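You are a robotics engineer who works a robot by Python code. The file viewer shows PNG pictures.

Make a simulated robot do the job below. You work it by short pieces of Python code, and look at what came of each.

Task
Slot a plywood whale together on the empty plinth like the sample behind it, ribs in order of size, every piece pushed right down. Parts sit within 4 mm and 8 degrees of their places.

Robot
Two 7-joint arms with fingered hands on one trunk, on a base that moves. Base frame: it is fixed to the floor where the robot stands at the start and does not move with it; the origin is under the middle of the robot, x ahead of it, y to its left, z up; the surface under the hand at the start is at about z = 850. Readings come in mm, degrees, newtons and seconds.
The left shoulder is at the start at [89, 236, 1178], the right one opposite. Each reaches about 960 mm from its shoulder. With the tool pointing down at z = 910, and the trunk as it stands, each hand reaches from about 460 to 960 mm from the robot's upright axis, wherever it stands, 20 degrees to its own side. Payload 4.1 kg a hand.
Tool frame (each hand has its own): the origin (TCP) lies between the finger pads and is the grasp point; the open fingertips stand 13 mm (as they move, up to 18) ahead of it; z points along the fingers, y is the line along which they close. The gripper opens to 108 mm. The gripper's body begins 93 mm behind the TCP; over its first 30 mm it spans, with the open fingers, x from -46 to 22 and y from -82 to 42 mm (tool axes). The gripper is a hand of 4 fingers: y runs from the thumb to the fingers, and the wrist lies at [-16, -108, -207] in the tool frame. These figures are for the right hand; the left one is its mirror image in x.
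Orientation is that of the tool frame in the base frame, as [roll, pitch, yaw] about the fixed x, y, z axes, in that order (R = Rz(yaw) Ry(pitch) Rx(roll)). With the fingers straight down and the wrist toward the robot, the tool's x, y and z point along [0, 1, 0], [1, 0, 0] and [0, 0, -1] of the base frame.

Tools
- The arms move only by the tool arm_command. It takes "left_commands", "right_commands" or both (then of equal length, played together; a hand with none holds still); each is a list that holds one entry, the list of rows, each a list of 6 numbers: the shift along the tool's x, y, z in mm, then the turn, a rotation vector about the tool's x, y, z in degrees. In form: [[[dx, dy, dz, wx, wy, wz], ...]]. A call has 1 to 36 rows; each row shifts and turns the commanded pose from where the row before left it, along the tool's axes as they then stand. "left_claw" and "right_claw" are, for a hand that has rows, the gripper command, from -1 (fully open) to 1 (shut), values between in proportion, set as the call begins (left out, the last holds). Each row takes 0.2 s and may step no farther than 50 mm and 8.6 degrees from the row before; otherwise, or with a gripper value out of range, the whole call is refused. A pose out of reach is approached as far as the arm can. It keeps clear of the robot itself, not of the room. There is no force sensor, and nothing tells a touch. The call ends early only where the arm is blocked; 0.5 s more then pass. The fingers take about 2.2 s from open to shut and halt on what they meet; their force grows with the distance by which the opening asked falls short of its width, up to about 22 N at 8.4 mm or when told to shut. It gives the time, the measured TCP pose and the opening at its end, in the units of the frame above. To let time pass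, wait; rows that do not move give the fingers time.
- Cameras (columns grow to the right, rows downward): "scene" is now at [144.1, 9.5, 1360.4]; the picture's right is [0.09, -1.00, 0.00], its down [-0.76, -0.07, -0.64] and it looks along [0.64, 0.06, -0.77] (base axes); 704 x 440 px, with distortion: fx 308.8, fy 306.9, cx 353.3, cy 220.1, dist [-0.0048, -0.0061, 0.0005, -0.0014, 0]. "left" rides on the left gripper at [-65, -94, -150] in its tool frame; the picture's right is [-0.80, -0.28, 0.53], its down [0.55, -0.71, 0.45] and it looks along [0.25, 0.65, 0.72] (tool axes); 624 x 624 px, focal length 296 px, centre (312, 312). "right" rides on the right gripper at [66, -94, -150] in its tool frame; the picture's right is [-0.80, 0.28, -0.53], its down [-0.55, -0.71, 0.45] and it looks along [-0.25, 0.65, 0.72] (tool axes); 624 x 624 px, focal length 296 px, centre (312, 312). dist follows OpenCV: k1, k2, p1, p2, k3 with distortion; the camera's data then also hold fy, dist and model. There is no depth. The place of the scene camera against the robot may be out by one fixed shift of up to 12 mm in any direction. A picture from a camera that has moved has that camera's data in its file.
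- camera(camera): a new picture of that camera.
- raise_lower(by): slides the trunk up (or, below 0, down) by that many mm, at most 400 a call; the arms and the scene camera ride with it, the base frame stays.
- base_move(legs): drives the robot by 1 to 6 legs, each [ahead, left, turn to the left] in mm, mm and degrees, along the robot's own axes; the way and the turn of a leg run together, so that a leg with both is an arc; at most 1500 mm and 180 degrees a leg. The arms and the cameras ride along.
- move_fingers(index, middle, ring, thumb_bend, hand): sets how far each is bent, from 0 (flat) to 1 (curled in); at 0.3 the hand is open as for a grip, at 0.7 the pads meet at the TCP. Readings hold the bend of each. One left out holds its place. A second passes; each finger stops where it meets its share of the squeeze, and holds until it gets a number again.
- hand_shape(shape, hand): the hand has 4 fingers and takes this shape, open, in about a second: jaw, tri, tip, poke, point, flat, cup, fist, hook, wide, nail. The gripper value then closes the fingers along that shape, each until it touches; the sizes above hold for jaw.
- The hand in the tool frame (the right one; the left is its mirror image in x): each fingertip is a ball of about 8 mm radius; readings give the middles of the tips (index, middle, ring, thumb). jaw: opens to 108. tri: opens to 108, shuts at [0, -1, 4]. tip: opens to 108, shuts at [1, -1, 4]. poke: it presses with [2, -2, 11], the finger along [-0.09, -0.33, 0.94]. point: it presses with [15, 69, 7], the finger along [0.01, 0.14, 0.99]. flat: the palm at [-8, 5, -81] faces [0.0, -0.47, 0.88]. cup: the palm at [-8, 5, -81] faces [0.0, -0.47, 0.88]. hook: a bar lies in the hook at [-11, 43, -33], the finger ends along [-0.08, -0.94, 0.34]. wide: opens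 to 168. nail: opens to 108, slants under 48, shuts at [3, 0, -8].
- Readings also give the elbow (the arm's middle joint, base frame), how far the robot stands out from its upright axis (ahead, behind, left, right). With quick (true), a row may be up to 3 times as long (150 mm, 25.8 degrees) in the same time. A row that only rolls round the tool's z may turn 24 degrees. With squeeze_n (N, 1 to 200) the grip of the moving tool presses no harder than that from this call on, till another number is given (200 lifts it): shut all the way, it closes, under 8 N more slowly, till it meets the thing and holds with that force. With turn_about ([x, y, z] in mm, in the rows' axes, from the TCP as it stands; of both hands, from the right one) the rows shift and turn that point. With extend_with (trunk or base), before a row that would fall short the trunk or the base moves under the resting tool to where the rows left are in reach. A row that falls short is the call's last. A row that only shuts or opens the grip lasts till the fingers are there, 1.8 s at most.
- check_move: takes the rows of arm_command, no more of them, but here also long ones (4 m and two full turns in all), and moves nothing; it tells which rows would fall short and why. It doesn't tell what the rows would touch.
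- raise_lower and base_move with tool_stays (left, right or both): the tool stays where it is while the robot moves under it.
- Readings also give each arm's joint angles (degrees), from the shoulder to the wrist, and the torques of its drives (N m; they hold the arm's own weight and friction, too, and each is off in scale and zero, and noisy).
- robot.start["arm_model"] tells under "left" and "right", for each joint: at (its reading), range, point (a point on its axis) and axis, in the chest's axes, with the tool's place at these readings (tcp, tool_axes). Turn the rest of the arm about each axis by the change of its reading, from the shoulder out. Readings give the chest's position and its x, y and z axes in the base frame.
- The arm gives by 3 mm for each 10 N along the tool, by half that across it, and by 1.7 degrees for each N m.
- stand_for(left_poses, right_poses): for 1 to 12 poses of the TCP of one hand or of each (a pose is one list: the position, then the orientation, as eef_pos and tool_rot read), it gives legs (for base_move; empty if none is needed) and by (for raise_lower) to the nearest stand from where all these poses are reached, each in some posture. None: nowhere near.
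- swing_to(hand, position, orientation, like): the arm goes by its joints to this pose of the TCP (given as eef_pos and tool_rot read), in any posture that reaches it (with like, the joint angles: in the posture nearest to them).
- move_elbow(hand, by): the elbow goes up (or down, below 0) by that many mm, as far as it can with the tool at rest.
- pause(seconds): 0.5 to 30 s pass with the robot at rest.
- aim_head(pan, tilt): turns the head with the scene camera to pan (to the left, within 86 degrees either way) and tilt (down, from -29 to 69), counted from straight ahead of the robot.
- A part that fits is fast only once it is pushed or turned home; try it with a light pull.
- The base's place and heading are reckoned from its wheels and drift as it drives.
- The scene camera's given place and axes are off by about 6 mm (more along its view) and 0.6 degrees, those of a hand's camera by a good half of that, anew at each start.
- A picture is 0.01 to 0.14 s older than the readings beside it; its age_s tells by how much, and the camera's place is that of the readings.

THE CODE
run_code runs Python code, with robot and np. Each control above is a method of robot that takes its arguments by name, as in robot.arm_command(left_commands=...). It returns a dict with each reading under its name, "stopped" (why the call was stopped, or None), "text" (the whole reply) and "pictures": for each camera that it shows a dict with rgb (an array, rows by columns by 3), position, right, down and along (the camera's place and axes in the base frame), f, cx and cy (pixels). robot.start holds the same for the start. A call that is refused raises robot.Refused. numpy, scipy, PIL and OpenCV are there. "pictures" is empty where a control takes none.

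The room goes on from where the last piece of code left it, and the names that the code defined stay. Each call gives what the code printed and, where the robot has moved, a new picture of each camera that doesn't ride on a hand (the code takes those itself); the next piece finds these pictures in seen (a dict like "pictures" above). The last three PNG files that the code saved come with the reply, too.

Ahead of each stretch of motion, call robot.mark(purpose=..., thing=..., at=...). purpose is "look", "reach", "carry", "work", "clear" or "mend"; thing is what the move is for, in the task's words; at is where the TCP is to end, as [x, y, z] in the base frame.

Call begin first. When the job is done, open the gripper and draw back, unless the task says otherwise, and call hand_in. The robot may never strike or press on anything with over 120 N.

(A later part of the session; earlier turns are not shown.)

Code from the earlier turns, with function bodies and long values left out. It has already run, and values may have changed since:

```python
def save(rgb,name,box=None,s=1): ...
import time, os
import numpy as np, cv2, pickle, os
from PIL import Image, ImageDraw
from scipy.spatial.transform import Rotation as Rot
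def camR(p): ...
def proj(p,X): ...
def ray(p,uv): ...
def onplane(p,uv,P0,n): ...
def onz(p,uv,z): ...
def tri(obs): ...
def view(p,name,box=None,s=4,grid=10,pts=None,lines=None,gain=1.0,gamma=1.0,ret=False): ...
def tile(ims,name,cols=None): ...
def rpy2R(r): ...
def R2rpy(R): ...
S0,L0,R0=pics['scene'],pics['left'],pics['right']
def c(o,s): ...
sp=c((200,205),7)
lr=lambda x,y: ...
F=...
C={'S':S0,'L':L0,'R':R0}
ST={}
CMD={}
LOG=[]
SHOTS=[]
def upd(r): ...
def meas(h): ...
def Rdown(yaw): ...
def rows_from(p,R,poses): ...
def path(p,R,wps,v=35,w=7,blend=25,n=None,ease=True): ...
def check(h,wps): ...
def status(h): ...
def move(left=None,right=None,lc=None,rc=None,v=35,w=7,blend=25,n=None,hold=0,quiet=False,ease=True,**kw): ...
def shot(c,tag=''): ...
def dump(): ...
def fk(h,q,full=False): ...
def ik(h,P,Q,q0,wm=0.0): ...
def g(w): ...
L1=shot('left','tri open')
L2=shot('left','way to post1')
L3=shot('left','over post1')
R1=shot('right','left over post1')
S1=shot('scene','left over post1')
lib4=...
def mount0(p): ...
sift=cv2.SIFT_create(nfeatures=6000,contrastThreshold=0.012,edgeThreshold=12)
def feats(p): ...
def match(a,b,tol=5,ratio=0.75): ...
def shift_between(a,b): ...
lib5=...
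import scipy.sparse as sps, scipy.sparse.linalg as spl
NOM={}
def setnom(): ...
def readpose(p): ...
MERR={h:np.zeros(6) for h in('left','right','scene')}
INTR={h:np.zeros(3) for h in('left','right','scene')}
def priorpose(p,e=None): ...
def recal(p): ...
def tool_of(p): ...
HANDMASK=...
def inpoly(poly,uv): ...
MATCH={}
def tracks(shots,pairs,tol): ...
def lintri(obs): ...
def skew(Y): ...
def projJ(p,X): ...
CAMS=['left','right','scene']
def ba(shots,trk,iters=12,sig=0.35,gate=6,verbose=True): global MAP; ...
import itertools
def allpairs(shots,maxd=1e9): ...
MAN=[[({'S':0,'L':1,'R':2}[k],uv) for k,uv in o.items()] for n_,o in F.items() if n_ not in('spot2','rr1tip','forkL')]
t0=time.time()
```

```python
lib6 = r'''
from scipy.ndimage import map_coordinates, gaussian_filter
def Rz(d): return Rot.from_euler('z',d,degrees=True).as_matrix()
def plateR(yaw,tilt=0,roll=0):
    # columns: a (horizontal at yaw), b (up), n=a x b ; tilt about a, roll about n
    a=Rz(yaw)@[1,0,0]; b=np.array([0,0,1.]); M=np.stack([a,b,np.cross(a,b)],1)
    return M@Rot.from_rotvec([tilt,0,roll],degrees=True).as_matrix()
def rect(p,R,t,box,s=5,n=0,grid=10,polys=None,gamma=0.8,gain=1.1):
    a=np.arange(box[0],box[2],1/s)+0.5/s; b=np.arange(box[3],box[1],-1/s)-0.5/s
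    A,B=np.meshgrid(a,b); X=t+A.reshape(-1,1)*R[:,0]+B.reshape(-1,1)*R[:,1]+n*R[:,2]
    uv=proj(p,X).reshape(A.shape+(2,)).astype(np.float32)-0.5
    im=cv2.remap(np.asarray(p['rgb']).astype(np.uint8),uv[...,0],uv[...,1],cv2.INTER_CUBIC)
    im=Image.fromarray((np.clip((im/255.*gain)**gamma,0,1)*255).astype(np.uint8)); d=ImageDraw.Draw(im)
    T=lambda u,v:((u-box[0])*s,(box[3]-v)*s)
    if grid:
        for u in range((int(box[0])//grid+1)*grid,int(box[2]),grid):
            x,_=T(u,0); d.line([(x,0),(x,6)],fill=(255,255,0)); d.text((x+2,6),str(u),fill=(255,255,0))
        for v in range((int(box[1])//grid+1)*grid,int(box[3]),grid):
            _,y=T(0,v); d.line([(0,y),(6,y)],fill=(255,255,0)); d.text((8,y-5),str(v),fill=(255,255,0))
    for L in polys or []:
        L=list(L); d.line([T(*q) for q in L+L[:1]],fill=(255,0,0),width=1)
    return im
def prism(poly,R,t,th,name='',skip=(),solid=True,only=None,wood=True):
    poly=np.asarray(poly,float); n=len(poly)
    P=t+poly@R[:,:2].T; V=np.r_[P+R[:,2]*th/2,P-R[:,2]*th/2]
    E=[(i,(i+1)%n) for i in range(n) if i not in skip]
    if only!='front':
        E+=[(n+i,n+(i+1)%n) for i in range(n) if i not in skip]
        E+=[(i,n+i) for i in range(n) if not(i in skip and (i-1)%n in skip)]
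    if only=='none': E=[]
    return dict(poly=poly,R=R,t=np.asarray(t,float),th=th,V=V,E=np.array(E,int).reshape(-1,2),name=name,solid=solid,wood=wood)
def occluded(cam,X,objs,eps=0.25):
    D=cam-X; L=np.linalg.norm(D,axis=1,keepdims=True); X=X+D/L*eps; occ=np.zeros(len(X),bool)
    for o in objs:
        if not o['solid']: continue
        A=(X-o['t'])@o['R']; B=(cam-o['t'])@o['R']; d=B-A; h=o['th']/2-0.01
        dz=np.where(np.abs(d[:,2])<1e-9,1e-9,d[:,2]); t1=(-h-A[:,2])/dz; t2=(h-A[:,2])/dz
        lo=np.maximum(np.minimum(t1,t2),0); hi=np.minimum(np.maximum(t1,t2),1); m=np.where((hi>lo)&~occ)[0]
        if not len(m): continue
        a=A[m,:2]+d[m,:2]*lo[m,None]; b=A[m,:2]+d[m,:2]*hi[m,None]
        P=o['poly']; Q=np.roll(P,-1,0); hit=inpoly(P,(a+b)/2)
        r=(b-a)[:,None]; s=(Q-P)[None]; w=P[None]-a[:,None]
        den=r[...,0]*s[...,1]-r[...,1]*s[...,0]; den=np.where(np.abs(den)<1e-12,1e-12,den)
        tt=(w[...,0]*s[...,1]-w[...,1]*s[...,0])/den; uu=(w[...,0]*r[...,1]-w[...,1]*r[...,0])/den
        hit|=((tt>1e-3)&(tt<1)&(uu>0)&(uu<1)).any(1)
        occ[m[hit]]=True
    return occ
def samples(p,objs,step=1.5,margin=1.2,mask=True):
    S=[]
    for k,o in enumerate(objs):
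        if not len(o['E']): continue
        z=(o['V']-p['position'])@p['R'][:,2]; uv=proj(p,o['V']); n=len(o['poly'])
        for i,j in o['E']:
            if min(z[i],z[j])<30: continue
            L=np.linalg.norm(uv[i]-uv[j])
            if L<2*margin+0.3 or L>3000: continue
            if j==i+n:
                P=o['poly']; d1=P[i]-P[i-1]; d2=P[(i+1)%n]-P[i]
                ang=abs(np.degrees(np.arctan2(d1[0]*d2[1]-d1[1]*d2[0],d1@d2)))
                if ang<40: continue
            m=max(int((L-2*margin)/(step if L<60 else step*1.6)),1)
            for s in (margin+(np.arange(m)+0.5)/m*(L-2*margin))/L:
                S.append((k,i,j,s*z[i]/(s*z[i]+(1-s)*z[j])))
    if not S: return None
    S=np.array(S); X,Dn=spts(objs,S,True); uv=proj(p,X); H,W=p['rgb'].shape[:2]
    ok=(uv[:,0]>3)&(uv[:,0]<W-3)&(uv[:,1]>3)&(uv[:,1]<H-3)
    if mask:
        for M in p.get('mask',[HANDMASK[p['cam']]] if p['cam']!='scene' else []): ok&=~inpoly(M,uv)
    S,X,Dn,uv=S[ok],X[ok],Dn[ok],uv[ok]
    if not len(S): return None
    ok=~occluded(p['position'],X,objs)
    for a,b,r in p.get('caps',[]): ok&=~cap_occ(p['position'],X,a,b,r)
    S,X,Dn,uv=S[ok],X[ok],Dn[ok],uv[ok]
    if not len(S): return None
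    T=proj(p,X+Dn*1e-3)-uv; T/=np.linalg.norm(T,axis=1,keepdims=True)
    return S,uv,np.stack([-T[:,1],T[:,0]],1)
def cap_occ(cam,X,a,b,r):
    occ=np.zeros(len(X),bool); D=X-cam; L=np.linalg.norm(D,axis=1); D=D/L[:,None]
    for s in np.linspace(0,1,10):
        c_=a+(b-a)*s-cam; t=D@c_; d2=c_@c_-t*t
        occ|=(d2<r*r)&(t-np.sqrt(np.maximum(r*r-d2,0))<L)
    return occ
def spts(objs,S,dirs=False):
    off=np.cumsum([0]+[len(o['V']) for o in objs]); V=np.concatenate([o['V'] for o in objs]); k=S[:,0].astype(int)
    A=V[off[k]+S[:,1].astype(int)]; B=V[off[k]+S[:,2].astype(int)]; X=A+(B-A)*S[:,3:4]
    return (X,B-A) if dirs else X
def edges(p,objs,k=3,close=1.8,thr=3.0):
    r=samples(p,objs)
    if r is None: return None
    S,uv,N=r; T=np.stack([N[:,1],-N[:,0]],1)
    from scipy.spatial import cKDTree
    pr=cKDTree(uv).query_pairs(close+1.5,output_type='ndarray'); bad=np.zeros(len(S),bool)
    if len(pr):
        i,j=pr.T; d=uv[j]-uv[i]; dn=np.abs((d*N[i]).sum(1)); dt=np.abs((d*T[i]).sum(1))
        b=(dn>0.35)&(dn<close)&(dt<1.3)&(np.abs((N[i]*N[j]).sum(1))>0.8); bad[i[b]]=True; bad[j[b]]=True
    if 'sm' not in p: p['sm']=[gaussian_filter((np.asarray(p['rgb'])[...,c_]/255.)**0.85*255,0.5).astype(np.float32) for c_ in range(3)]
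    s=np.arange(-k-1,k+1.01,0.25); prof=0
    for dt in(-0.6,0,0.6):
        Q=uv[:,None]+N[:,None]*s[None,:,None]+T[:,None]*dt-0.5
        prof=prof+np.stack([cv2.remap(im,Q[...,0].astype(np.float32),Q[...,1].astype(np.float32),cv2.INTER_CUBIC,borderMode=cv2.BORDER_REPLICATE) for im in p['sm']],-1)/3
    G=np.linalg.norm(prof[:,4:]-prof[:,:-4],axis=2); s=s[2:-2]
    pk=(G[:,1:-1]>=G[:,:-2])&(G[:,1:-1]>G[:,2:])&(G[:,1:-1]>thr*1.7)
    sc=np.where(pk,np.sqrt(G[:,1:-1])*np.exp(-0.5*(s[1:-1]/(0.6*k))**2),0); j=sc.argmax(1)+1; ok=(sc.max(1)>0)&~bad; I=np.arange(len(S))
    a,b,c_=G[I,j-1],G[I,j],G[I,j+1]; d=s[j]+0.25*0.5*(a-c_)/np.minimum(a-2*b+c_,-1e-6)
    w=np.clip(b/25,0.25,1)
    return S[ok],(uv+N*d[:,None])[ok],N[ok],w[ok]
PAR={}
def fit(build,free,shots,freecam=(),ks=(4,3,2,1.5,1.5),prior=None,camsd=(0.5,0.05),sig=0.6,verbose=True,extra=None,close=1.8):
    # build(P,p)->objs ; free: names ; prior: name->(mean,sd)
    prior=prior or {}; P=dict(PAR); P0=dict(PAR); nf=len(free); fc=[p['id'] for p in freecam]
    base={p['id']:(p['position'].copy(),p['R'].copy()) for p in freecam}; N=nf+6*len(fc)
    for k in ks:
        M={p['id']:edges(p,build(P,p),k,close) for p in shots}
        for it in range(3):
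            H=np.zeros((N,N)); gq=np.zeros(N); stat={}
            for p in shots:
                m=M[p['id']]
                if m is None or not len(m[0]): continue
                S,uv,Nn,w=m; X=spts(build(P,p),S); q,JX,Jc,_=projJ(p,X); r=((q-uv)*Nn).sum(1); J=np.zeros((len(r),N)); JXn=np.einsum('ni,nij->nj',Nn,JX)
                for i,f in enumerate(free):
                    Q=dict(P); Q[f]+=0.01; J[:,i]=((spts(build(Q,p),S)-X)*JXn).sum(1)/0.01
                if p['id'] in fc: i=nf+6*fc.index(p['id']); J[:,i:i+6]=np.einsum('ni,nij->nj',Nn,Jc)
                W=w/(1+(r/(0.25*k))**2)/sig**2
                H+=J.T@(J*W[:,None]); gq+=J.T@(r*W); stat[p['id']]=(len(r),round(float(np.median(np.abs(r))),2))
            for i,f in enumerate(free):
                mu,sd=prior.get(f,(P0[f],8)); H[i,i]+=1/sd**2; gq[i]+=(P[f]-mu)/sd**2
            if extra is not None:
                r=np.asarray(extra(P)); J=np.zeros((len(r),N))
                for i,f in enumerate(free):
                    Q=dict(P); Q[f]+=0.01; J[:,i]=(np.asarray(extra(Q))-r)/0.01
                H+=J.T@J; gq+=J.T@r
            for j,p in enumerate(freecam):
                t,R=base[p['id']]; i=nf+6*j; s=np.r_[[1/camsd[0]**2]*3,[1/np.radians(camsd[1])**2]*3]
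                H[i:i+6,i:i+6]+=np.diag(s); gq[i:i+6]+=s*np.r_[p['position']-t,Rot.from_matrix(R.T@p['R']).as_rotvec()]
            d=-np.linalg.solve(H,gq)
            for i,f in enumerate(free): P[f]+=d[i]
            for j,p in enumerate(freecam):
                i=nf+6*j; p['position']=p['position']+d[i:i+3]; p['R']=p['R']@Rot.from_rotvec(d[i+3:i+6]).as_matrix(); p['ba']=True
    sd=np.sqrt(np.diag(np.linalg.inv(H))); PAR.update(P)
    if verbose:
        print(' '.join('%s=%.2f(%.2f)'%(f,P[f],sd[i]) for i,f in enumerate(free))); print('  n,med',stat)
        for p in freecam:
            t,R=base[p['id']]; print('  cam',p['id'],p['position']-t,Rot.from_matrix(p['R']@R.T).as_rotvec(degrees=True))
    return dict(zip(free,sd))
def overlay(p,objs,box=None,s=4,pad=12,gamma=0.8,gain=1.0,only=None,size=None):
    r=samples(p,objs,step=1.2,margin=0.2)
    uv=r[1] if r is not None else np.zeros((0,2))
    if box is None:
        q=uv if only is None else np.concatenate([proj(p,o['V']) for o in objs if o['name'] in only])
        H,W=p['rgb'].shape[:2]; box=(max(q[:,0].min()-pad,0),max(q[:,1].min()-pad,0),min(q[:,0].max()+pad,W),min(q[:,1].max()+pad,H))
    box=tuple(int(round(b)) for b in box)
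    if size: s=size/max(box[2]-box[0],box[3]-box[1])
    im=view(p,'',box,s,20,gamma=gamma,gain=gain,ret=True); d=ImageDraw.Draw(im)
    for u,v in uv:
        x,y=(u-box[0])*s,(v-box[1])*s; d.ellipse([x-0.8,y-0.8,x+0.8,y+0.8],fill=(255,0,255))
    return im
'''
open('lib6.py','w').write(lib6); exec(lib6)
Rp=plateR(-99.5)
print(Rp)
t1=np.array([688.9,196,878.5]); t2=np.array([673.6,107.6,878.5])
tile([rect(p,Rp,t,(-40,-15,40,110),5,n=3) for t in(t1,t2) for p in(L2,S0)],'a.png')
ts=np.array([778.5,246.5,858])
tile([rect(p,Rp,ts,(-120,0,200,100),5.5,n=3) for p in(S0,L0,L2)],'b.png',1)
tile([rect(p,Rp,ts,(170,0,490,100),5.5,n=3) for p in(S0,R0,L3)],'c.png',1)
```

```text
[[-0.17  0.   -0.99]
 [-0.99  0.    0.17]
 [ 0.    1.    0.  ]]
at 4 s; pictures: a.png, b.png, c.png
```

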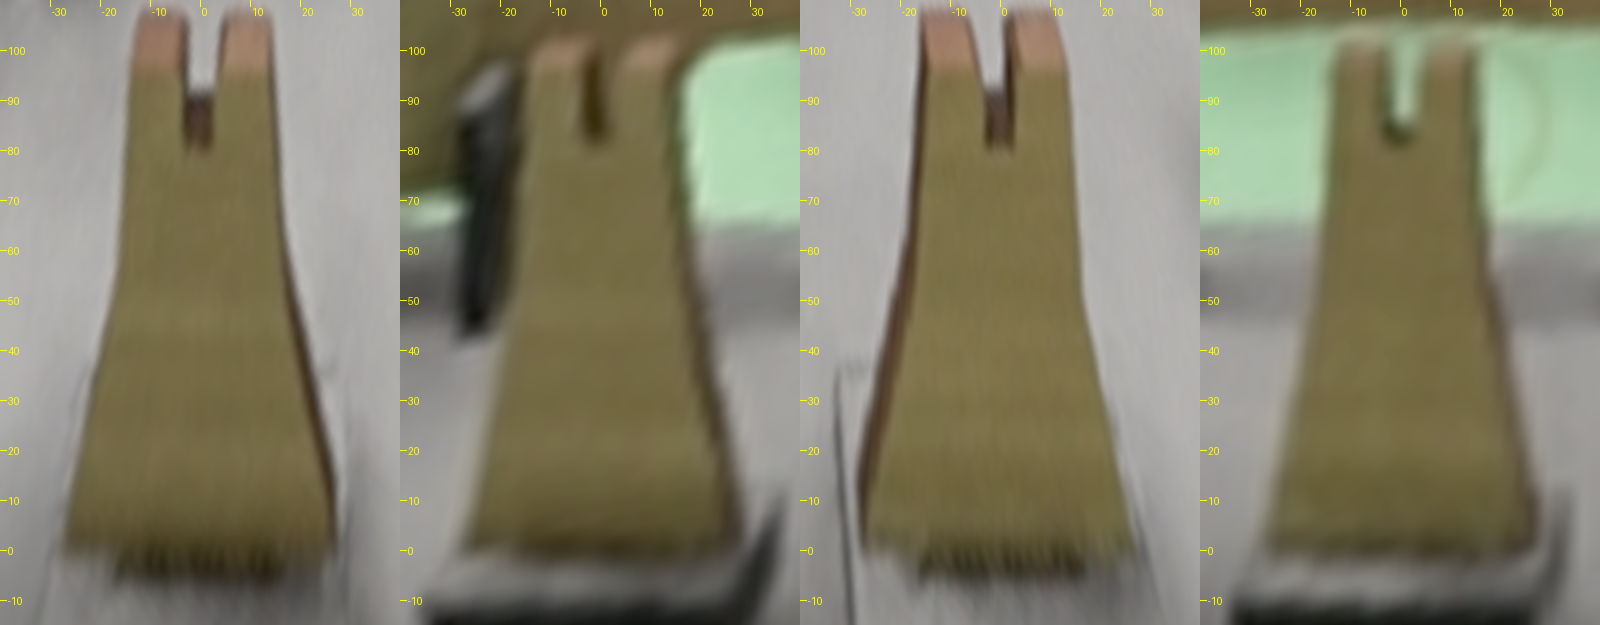

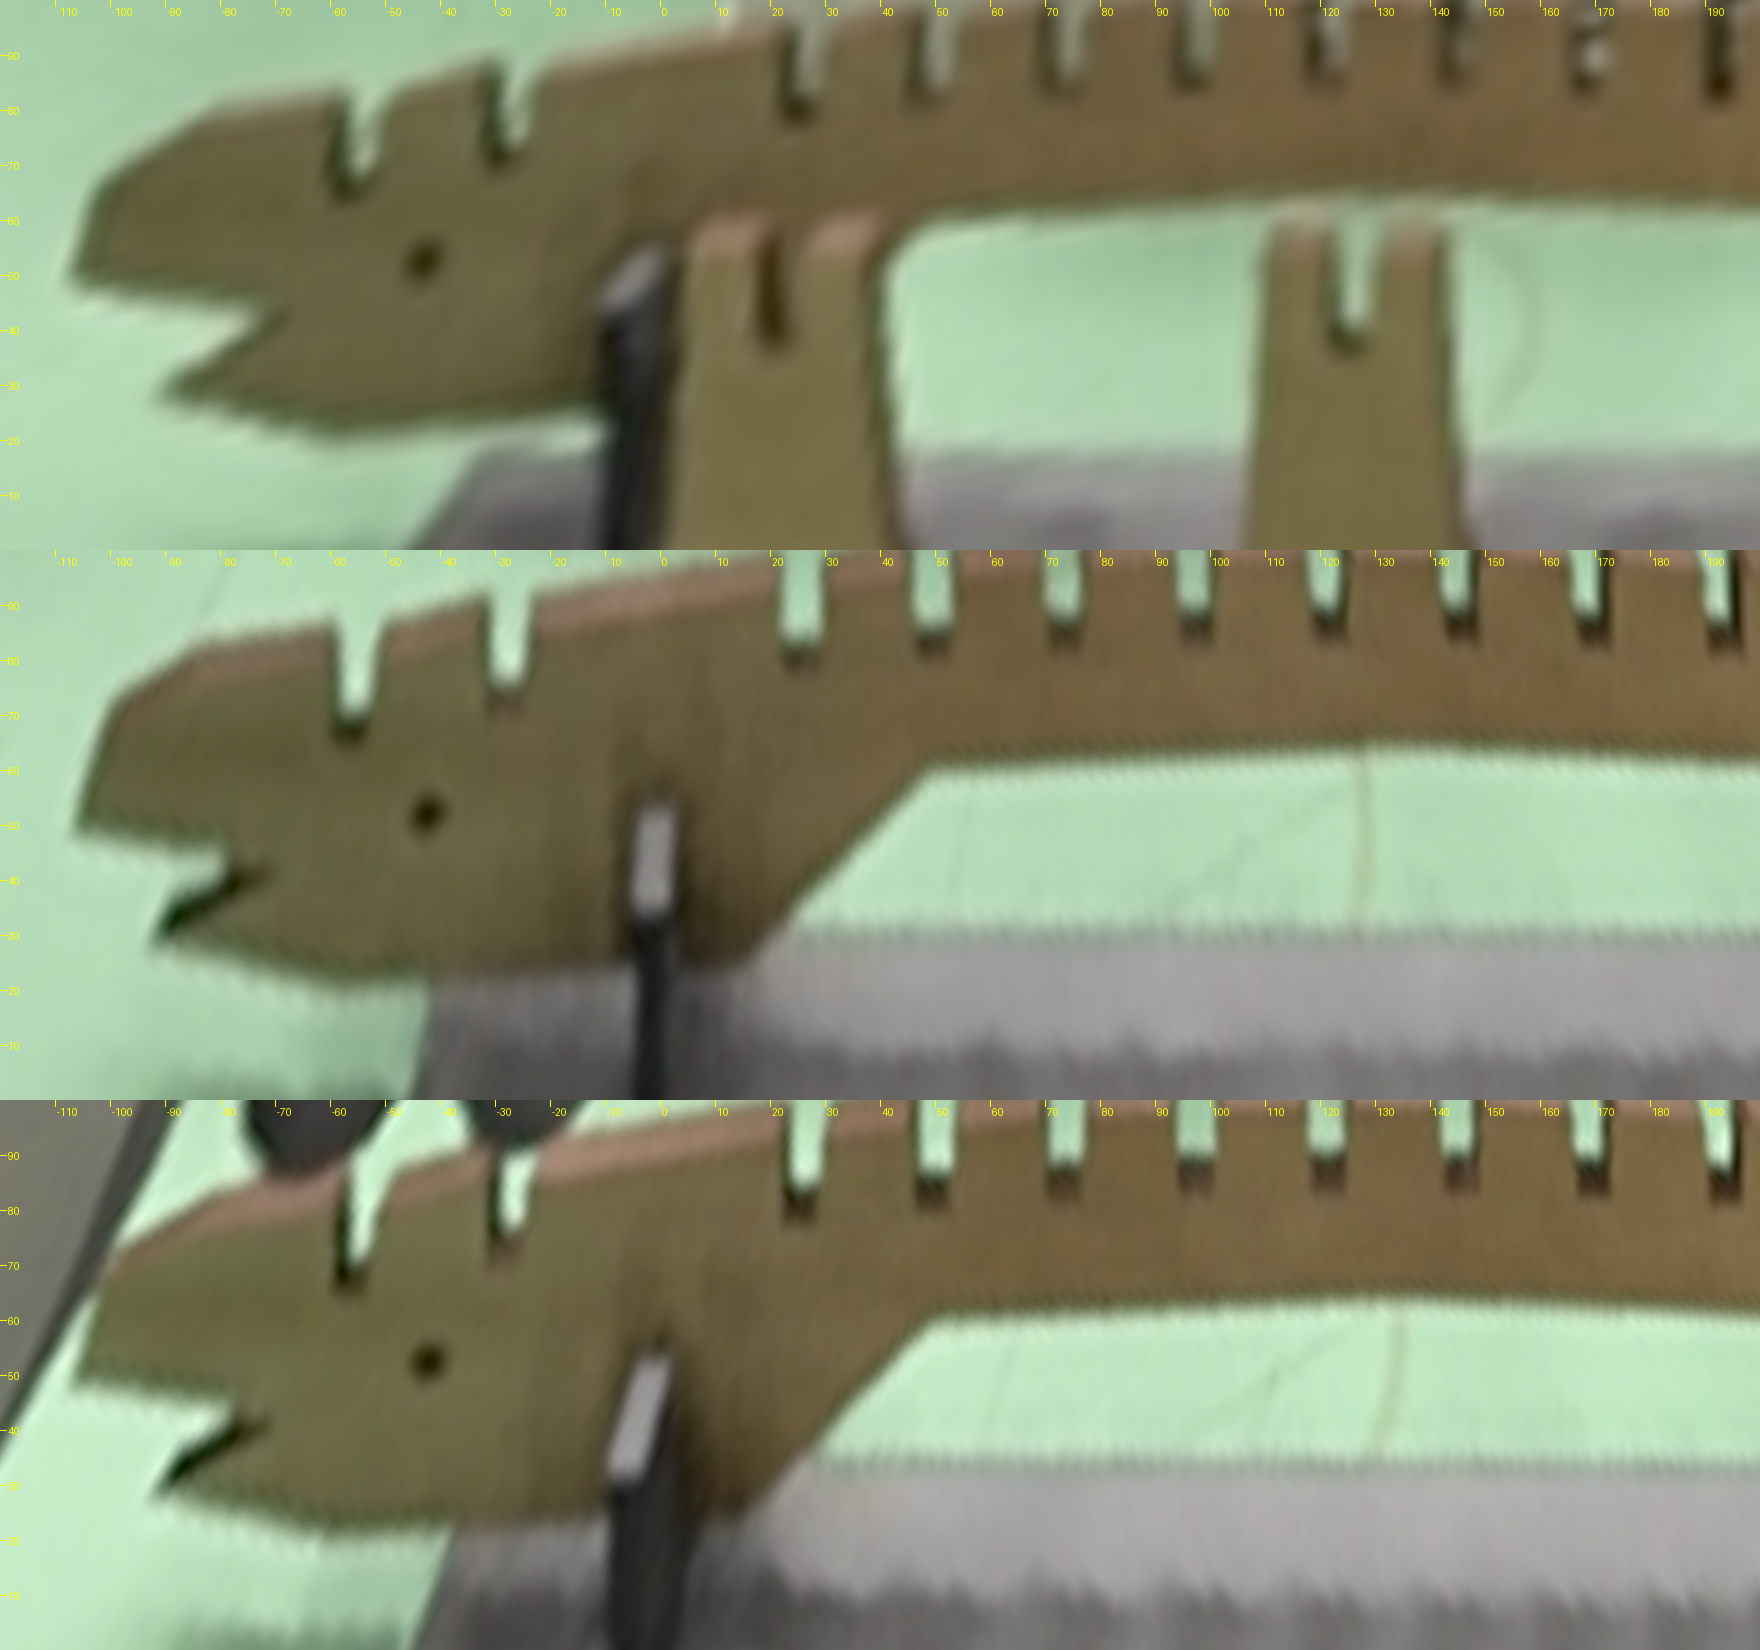

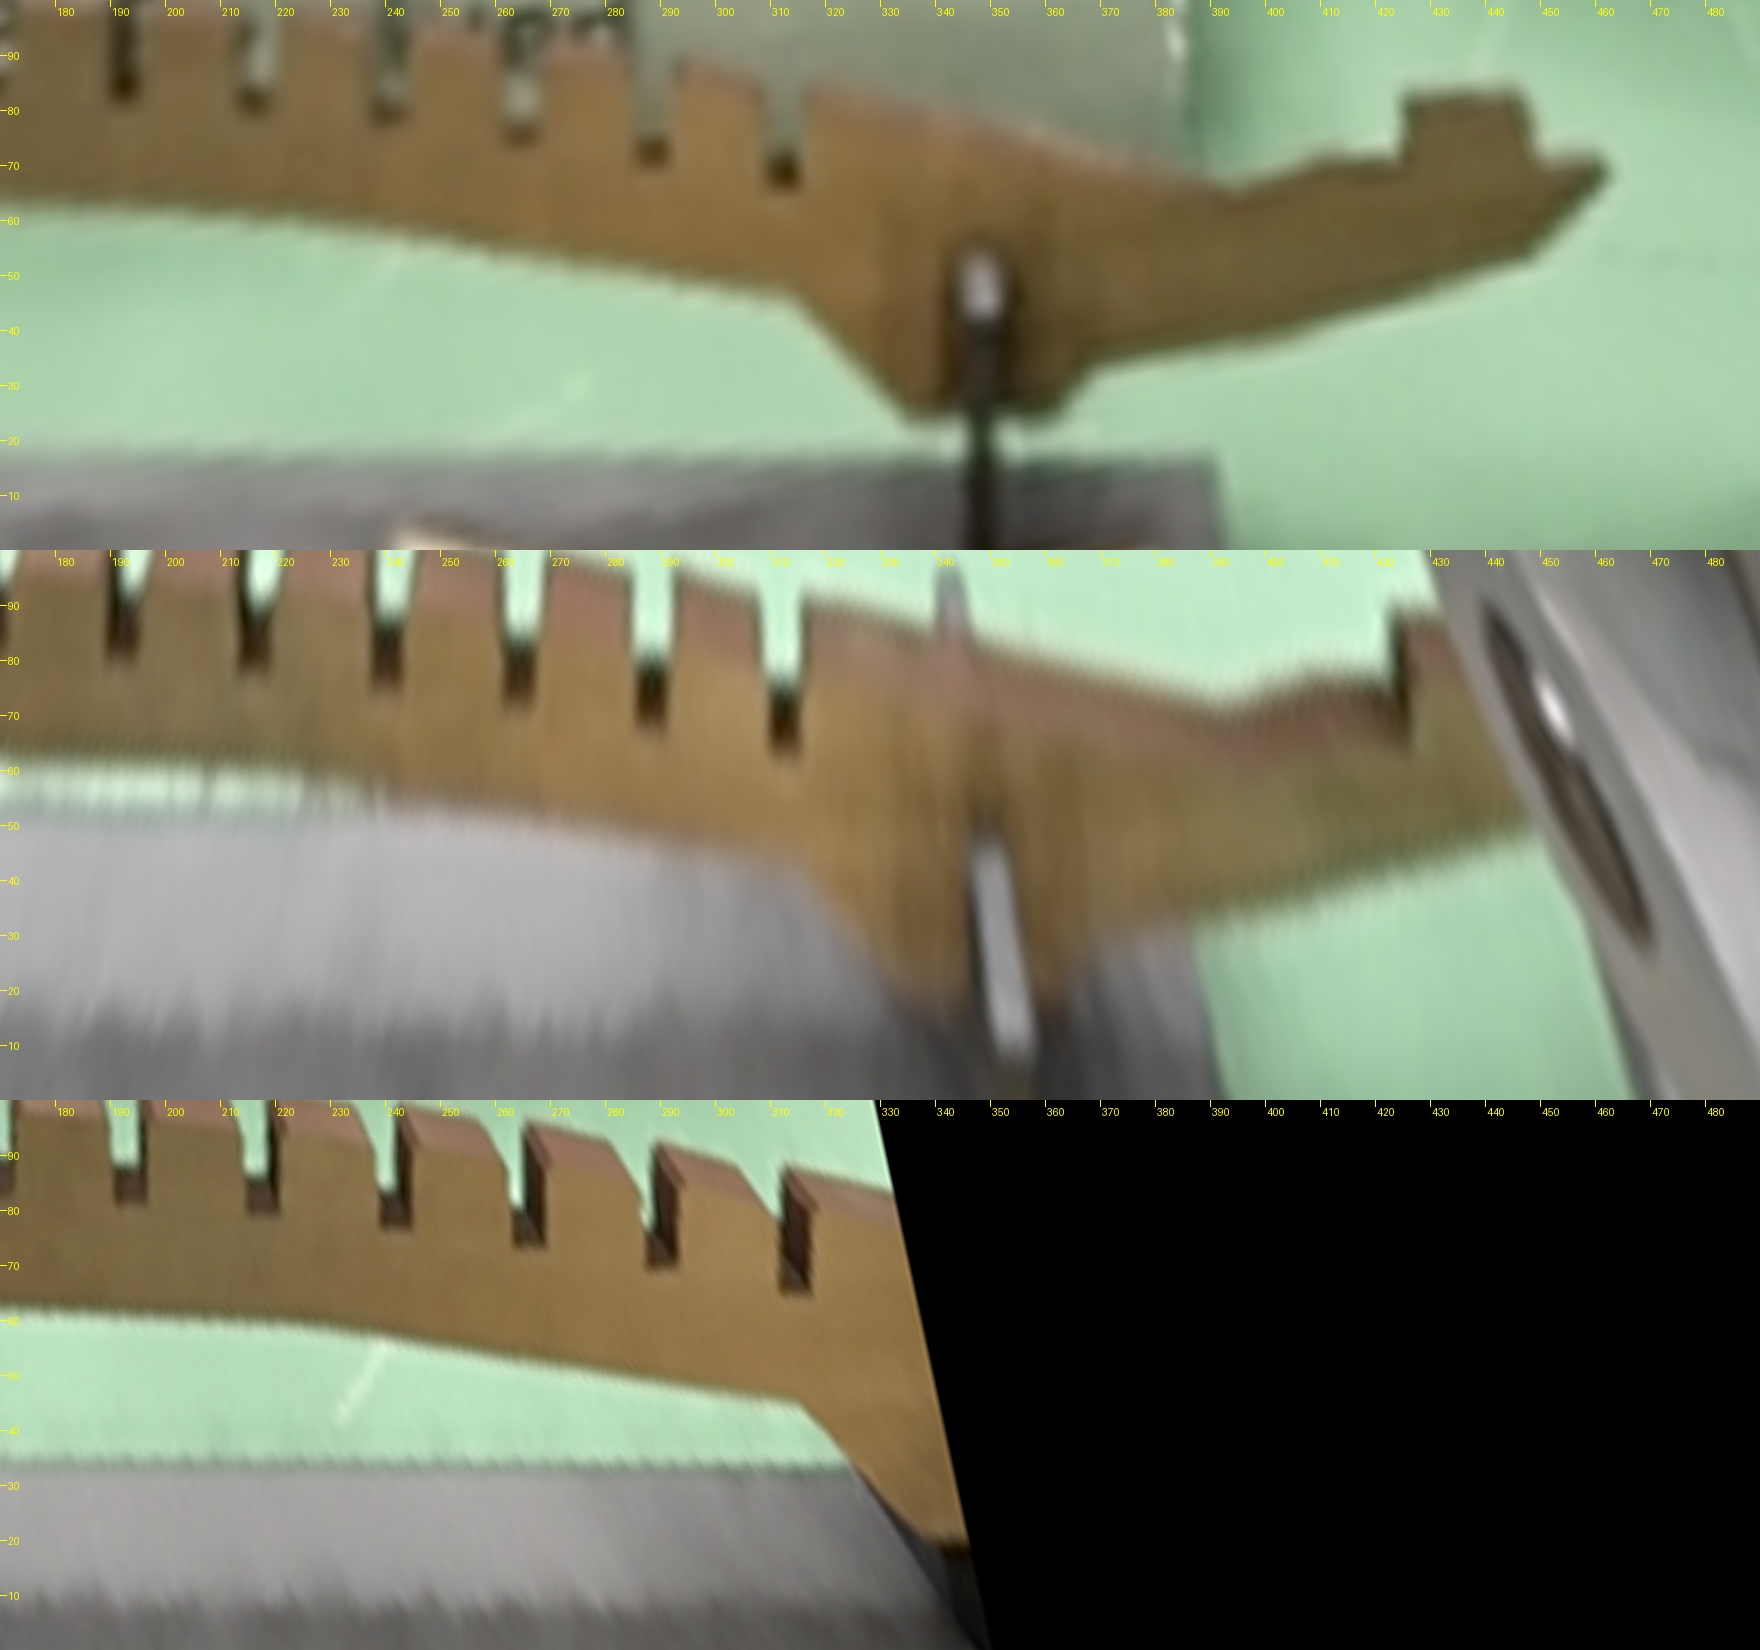

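```python
lib7 = r'''
def postpoly(P):
    h=[(P['po_tw']-P['po_tt'],-P['po_td']),(P['po_tw'],0),(P['po_w0'],0),(P['po_w1'],P['po_h1']),(P['po_w2'],P['po_h']),(P['po_sm'],P['po_h']),(P['po_sb'],P['po_h']-P['po_sd']/2),(P['po_sb'],P['po_h']-P['po_sd'])]
    return h+[(-a,b) for a,b in h[::-1]]
def pose(P,n): return plateR(P[n+'yaw'],P[n+'tilt'],P[n+'roll']),np.array([P[n+'x'],P[n+'y'],P[n+'z']])
def setpose(n,t,yaw,tilt=0,roll=0): PAR.update({n+'x':float(t[0]),n+'y':float(t[1]),n+'z':float(t[2]),n+'yaw':yaw,n+'tilt':tilt,n+'roll':roll})
def pn(n,k='x y z yaw tilt roll'): return [n+x for x in k.split()]
def post(P,n,seated=True):
    R,t=pose(P,n); return prism(postpoly(P),R,t,P['th'],n,skip=(0,1,13,14,15) if seated else ())
def slot_a(P,i): return [P['s_a0'],P['s_a1']][i] if i<2 else P['s_a2']+P['s_pitch']*(i-2)
def spinepoly(P):
    V=lambda i:(P['sv%da'%i],P['sv%db'%i])
    o=[V(0),V(1),V(2)]
    for i in range(15):
        a=slot_a(P,i); b=P['s_b%d'%i]; m=P['s_m']; w=P['s_w']; d=P['s_d']; sl=P['s_sl%d'%i]
        o+=[(a-m,b+d-sl*m),(a-w,b+d*P['s_f']),(a-w,b),(a+w,b),(a+w,b+d*P['s_f']),(a+m,b+d+sl*m)]
    o+=[V(i) for i in range(3,16)]
    for a in(P['s_p2'],P['s_p1']):
        b=P['s_pb']; o+=[(a+P['s_m'],b),(a+P['s_w'],b+8),(a+P['s_w'],b+16),(a-P['s_w'],b+16),(a-P['s_w'],b+8),(a-P['s_m'],b)]
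        if a==P['s_p2']: o+=[V(i) for i in range(16,22)]
    o+=[V(i) for i in range(22,25)]
    return o
def spine(P,n='sp',seated=True):
    R,t=pose(P,n); o=spinepoly(P); k=3+90+13
    return prism(o,R,t,P['th'],n,skip=tuple(range(k,k+5))+tuple(range(k+12,k+17)) if seated else ())
def rectpoly(a0,a1,b0,b1): return [(a0,b0),(a1,b0),(a1,b1),(a0,b1)]
def plinth(P,slots=(1,1)):
    R=Rz(P['plyaw'])@Rot.from_rotvec([P['pltilt'],P['plroll'],0],degrees=True).as_matrix(); t=np.array([P['plx'],P['ply'],P['plz']])
    o=[prism(rectpoly(-P['pl_l'],P['pl_l'],-P['pl_w'],P['pl_w']),R,t-R[:,2]*P['pl_h']/2,P['pl_h'],'plinth',only='front')]
    for s,on in zip((-1,1),slots):
        a=s*P['pl_s']; o.append(prism(rectpoly(a-P['pl_sw'],a+P['pl_sw'],-P['pl_sl'],P['pl_sl']),R,t+R[:,2]*0.05,0.02,'slot%d'%s,solid=False,only='front' if on else 'none'))
    return o
def plslot(s):
    P=PAR; R=Rz(P['plyaw'])@Rot.from_rotvec([P['pltilt'],P['plroll'],0],degrees=True).as_matrix()
    return np.array([P['plx'],P['ply'],P['plz']])+R[:,0]*s*P['pl_s']
'''
open('lib7.py','w').write(lib7); exec(lib7)
PAR.update(th=6,po_tw=15,po_tt=0,po_td=16,po_w0=27,po_w1=16.5,po_h1=52,po_w2=13.5,po_h=96,po_sm=4.2,po_sb=3.1,po_sd=16)
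setpose('p1',t1,-99.5); setpose('p2',t2,-99.5)
V=[(-107,48),(-101,66),(-83,77),(347,73),(395,61),(409,66),(425,66),(426,78),(447,78),(448.5,66),(462,66),(448,52),(400,37),(370,32),(362,23),(360,23),
(336,23),(315,44),(220,59),(132,63),(49,60),(15,24),(-58,20),(-92,28),(-72,42)]
for i,(a,b) in enumerate(V): PAR['sv%da'%i]=a; PAR['sv%db'%i]=b
B=[65,70,78,80.5,82,83,84,83.5,82.5,81,79,76.5,73,69,65]
for i,b in enumerate(B): PAR['s_b%d'%i]=b
aa=np.r_[-56,-28,25.5+24*np.arange(13)]
for i,s in enumerate(np.gradient(B,aa)): PAR['s_sl%d'%i]=s
PAR.update(s_a0=-56.5,s_a1=-28,s_a2=25.5,s_pitch=24,s_m=4.2,s_w=3.1,s_d=16,s_f=0.5,s_p1=-1.5,s_p2=348.5,s_pb=23.5)
setpose('sp',ts,-99.5)
q=onz(S0,[sp(1645,357),sp(1603,728),sp(55,360),sp(250,66),sp(1488,502),sp(270,231)],876); print(q)
cc=q[:4].mean(0)
PAR.update(plx=cc[0],ply=cc[1],plz=876,plyaw=-99.5,pltilt=0,plroll=0,pl_l=np.linalg.norm(q[0]-q[3])/2,pl_w=55,pl_h=22,pl_s=174,pl_sw=4,pl_sl=16.5)
def forks(P):
    R,t=pose(P,'sp'); return [prism(rectpoly(-13,13,0,56),plateR(P['spyaw']+90),t+R[:,0]*a,7.5,'fork',only='none') for a in(P['s_p1'],P['s_p2'])]
def b0(P,p): return [post(P,'p1'),post(P,'p2'),spine(P)]+forks(P)+plinth(P)
sh=[S0,L0,R0,L2,L3]
fit(b0,pn('p1','x y z yaw tilt')+pn('p2','x y z yaw tilt')+pn('sp','x y z yaw')+pn('pl','x y z yaw')+['pl_l','pl_w','pl_s'],sh)
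fit(b0,pn('p1','x y z yaw tilt')+pn('p2','x y z yaw tilt')+pn('pl','x y z yaw')+'pl_l pl_w pl_s pl_sw pl_sl th po_w0 po_w1 po_h1 po_w2 po_h po_sm po_sb po_sd'.split(),sh,ks=(2,1.5,1.5),prior={'p1z':(878.5,0.5),'p2z':(878.5,0.5)})
free=pn('sp','x y yaw tilt')+[f'sv{i}{c_}' for i in range(25) for c_ in 'ab' if i not in(15,)]+[f's_b{i}' for i in range(15)]+'s_a0 s_a1 s_pitch s_m s_w s_d'.split()
fit(b0,free,sh,ks=(2.5,2,1.5,1.5),prior={f:(PAR[f],2) for f in free})
tile([overlay(L3,b0(PAR,L3),(300,170,624,460),3),overlay(R0,b0(PAR,R0),(0,190,300,480),3)],'a.png')
overlay(S0,b0(PAR,S0),(200,110,490,320),6).save('b.png')
```

```text
[[ 478.43 -110.95  876.  ]
 [ 370.29  -92.38  876.  ]
 [ 440.88  319.6   876.  ]
 [ 549.04  301.83  876.  ]
 [ 429.9   -66.94  876.  ]
 [ 488.57  275.42  876.  ]]
p1x=688.43(0.21) p1y=196.22(0.09) p1z=879.08(0.39) p1yaw=-99.05(0.39) p1tilt=-0.06(0.16) p2x=673.66(0.13) p2y=107.73(0.06) p2z=879.48(0.21) p2yaw=-100.26(0.21) p2tilt=0.22(0.10) spx=777.37(0.07) spy=246.67(0.05) spz=858.79(0.09) spyaw=-99.43(0.01) plx=460.33(0.04) ply=104.44(0.09) plz=874.26(0.14) plyaw=-99.54(0.01) pl_l=209.22(0.10) pl_w=54.84(0.03) pl_s=174.76(0.12)
  n,med {0: (511, 0.17), 1: (858, 0.23), 2: (696, 0.36), 4: (833, 0.23), 5: (826, 0.32)}
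p1x=688.89(0.23) p1y=196.25(0.08) p1z=878.31(0.36) p1yaw=-99.91(0.41) p1tilt=0.21(0.16) p2x=673.48(0.14) p2y=107.81(0.05) p2z=878.66(0.36) p2yaw=-99.76(0.19) p2tilt=0.08(0.12) plx=460.34(0.04) ply=104.47(0.09) plz=874.19(0.14) plyaw=-99.55(0.01) pl_l=209.21(0.10) pl_w=54.84(0.03) pl_s=174.69(0.11) pl_sw=3.59(0.09) pl_sl=16.11(0.16) th=5.37(0.04) po_w0=27.58(0.13) po_w1=16.85(0.15) po_h1=50.92(1.06) po_w2=13.94(0.08) po_h=96.70(0.40) po_sm=3.55(0.15) po_sb=3.04(0.14) po_sd=16.21(0.29)
  n,med {0: (495, 0.17), 1: (851, 0.17), 2: (683, 0.29), 4: (837, 0.19), 5: (804, 0.23)}
spx=778.07(0.25) spy=246.28(0.12) spyaw=-99.71(0.03) sptilt=0.16(0.16) sv0a=-107.88(1.30) sv0b=47.70(0.94) sv1a=-101.90(1.39) sv1b=66.05(1.36) sv2a=-82.93(1.78) sv2b=76.11(0.92) sv3a=347.06(1.93) sv3b=74.87(0.66) sv4a=394.60(1.66) sv4b=60.82(0.85) sv5a=408.94(1.89) sv5b=67.13(1.25) sv6a=424.54(1.09) sv6b=67.37(1.29) sv7a=425.32(1.44) sv7b=78.04(2.00) sv8a=447.47(1.76) sv8b=78.06(2.00) sv9a=448.97(1.76) sv9b=66.06(2.00) sv10a=461.56(1.82) sv10b=66.46(1.80) sv11a=447.41(1.73) sv11b=52.84(0.93) sv12a=399.91(1.89) sv12b=37.85(0.81) sv13a=369.70(1.84) sv13b=33.08(0.98) sv14a=361.77(1.82) sv14b=23.18(1.89) sv16a=336.18(0.78) sv16b=21.42(0.81) sv17a=314.01(0.48) sv17b=45.76(0.29) sv18a=221.15(1.58) sv18b=60.27(0.24) sv19a=132.24(1.72) sv19b=64.01(0.21) sv20a=49.21(0.59) sv20b=59.16(0.32) sv21a=14.59(0.98) sv21b=23.00(0.99) sv22a=-58.18(1.78) sv22b=18.92(0.68) sv23a=-91.13(1.52) sv23b=26.64(0.89) sv24a=-70.95(1.64) sv24b=40.78(1.03) s_b0=63.30(0.68) s_b1=68.43(0.45) s_b2=77.41(0.31) s_b3=79.58(0.33) s_b4=81.48(0.26) s_b5=82.80(0.24) s_b6=83.52(0.23) s_b7=83.46(0.22) s_b8=82.86(0.21) s_b9=81.59(0.21) s_b10=79.76(0.21) s_b11=77.18(0.22) s_b12=74.26(0.22) s_b13=70.36(0.24) s_b14=66.48(0.24) s_a0=-56.68(0.59) s_a1=-28.36(0.60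) s_pitch=23.92(0.02) s_m=3.70(0.09) s_w=3.06(0.06) s_d=15.94(0.12)
  n,med {0: (494, 0.14), 1: (866, 0.12), 2: (705, 0.16), 4: (848, 0.12), 5: (807, 0.14)}
at 4 s; pictures: a.png, b.png
```

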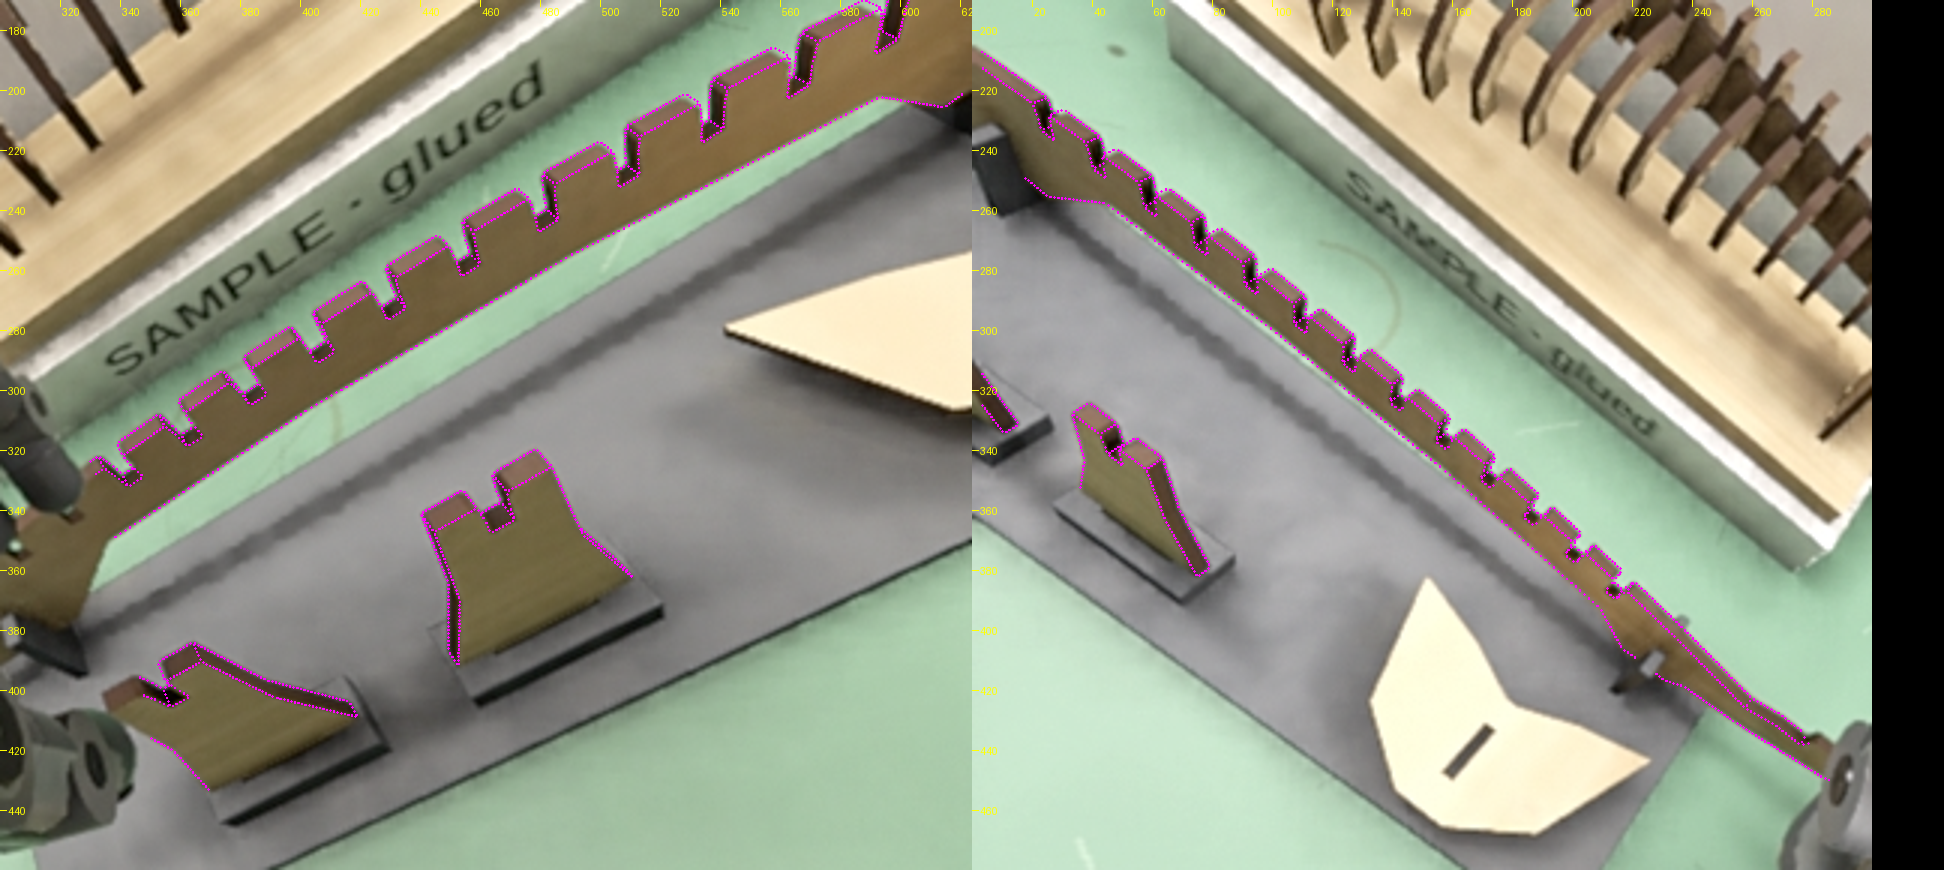

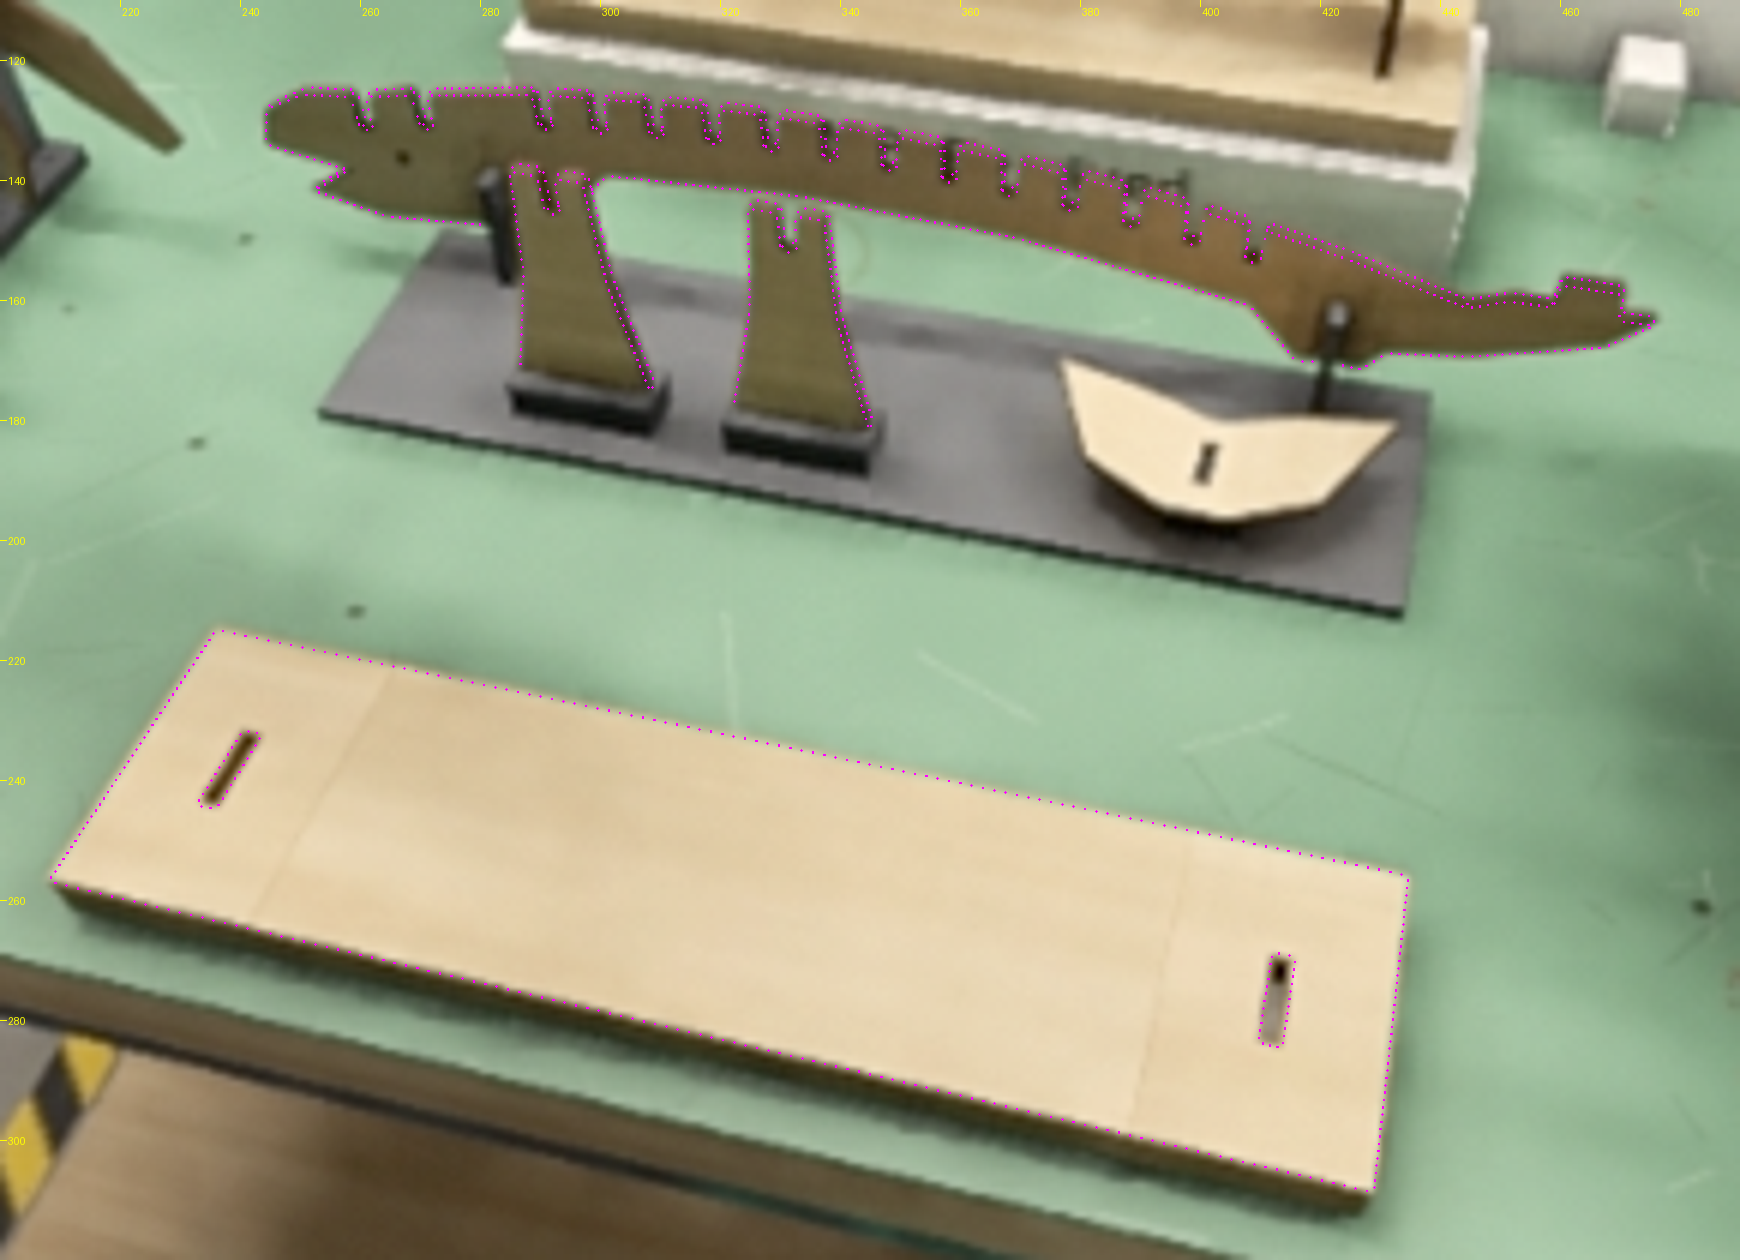

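```python
def sphere_outline(p,X,r,n=60):
    d=X-p['position']; L=np.linalg.norm(d); d/=L; e1=np.cross(d,[0,0,1.]); e1/=np.linalg.norm(e1); e2=np.cross(d,e1)
    a=np.linspace(0,2*np.pi,n); rr=r*np.sqrt(1-(r/L)**2)
    return proj(p,X-d*r*r/L+rr*(np.cos(a)[:,None]*e1+np.sin(a)[:,None]*e2))
def tipsW(p,h=None):
    h=h or p['cam']
    if h==p['cam']: P,R=tool_of(p)
    else: P,R=np.array(p['st'][h+'_eef_pos']),rpy2R(p['st'][h+'_tool_rot'])
    return P+np.array(p['st'][h+'_fingertips'])@R.T
ims=[]
for p,box in[(L0,(240,250,380,520)),(L2,(250,280,380,470)),(R0,(240,250,380,520))]:
    ims.append(view(p,'',box,4,20,lines=[sphere_outline(p,X,8) for X in tipsW(p)],gamma=0.65,ret=True))
tile(ims,'a.png')
view(S1,'b.png',(240,30,330,150),8,20,lines=[sphere_outline(S1,X,8) for X in tool_of(L3)[0]+np.array(ST['left_fingertips'])@tool_of(L3)[1].T],gamma=0.6)
print(tool_of(L3)[0],R2rpy(tool_of(L3)[1]),CMD['left'][0]);print(tool_of(L2)[0],R2rpy(tool_of(L2)[1]),L2['cmd']['left'][0]);print(tool_of(L0)[0],R2rpy(tool_of(L0)[1]),L0['cmd']['left'][0])
```

```text
[ 689.07  193.36 1029.24] [-179.73   -0.16   80.88] [ 690.  196. 1030.]
[ 648.13  243.76 1101.59] [-179.84   -0.05   84.98] [ 650.  245. 1100.]
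[ 579.94  326.01 1173.32] [-179.94   -0.01   90.02] [ 579.9  325.4 1174.1]
at 4 s; pictures: a.png, b.png
```

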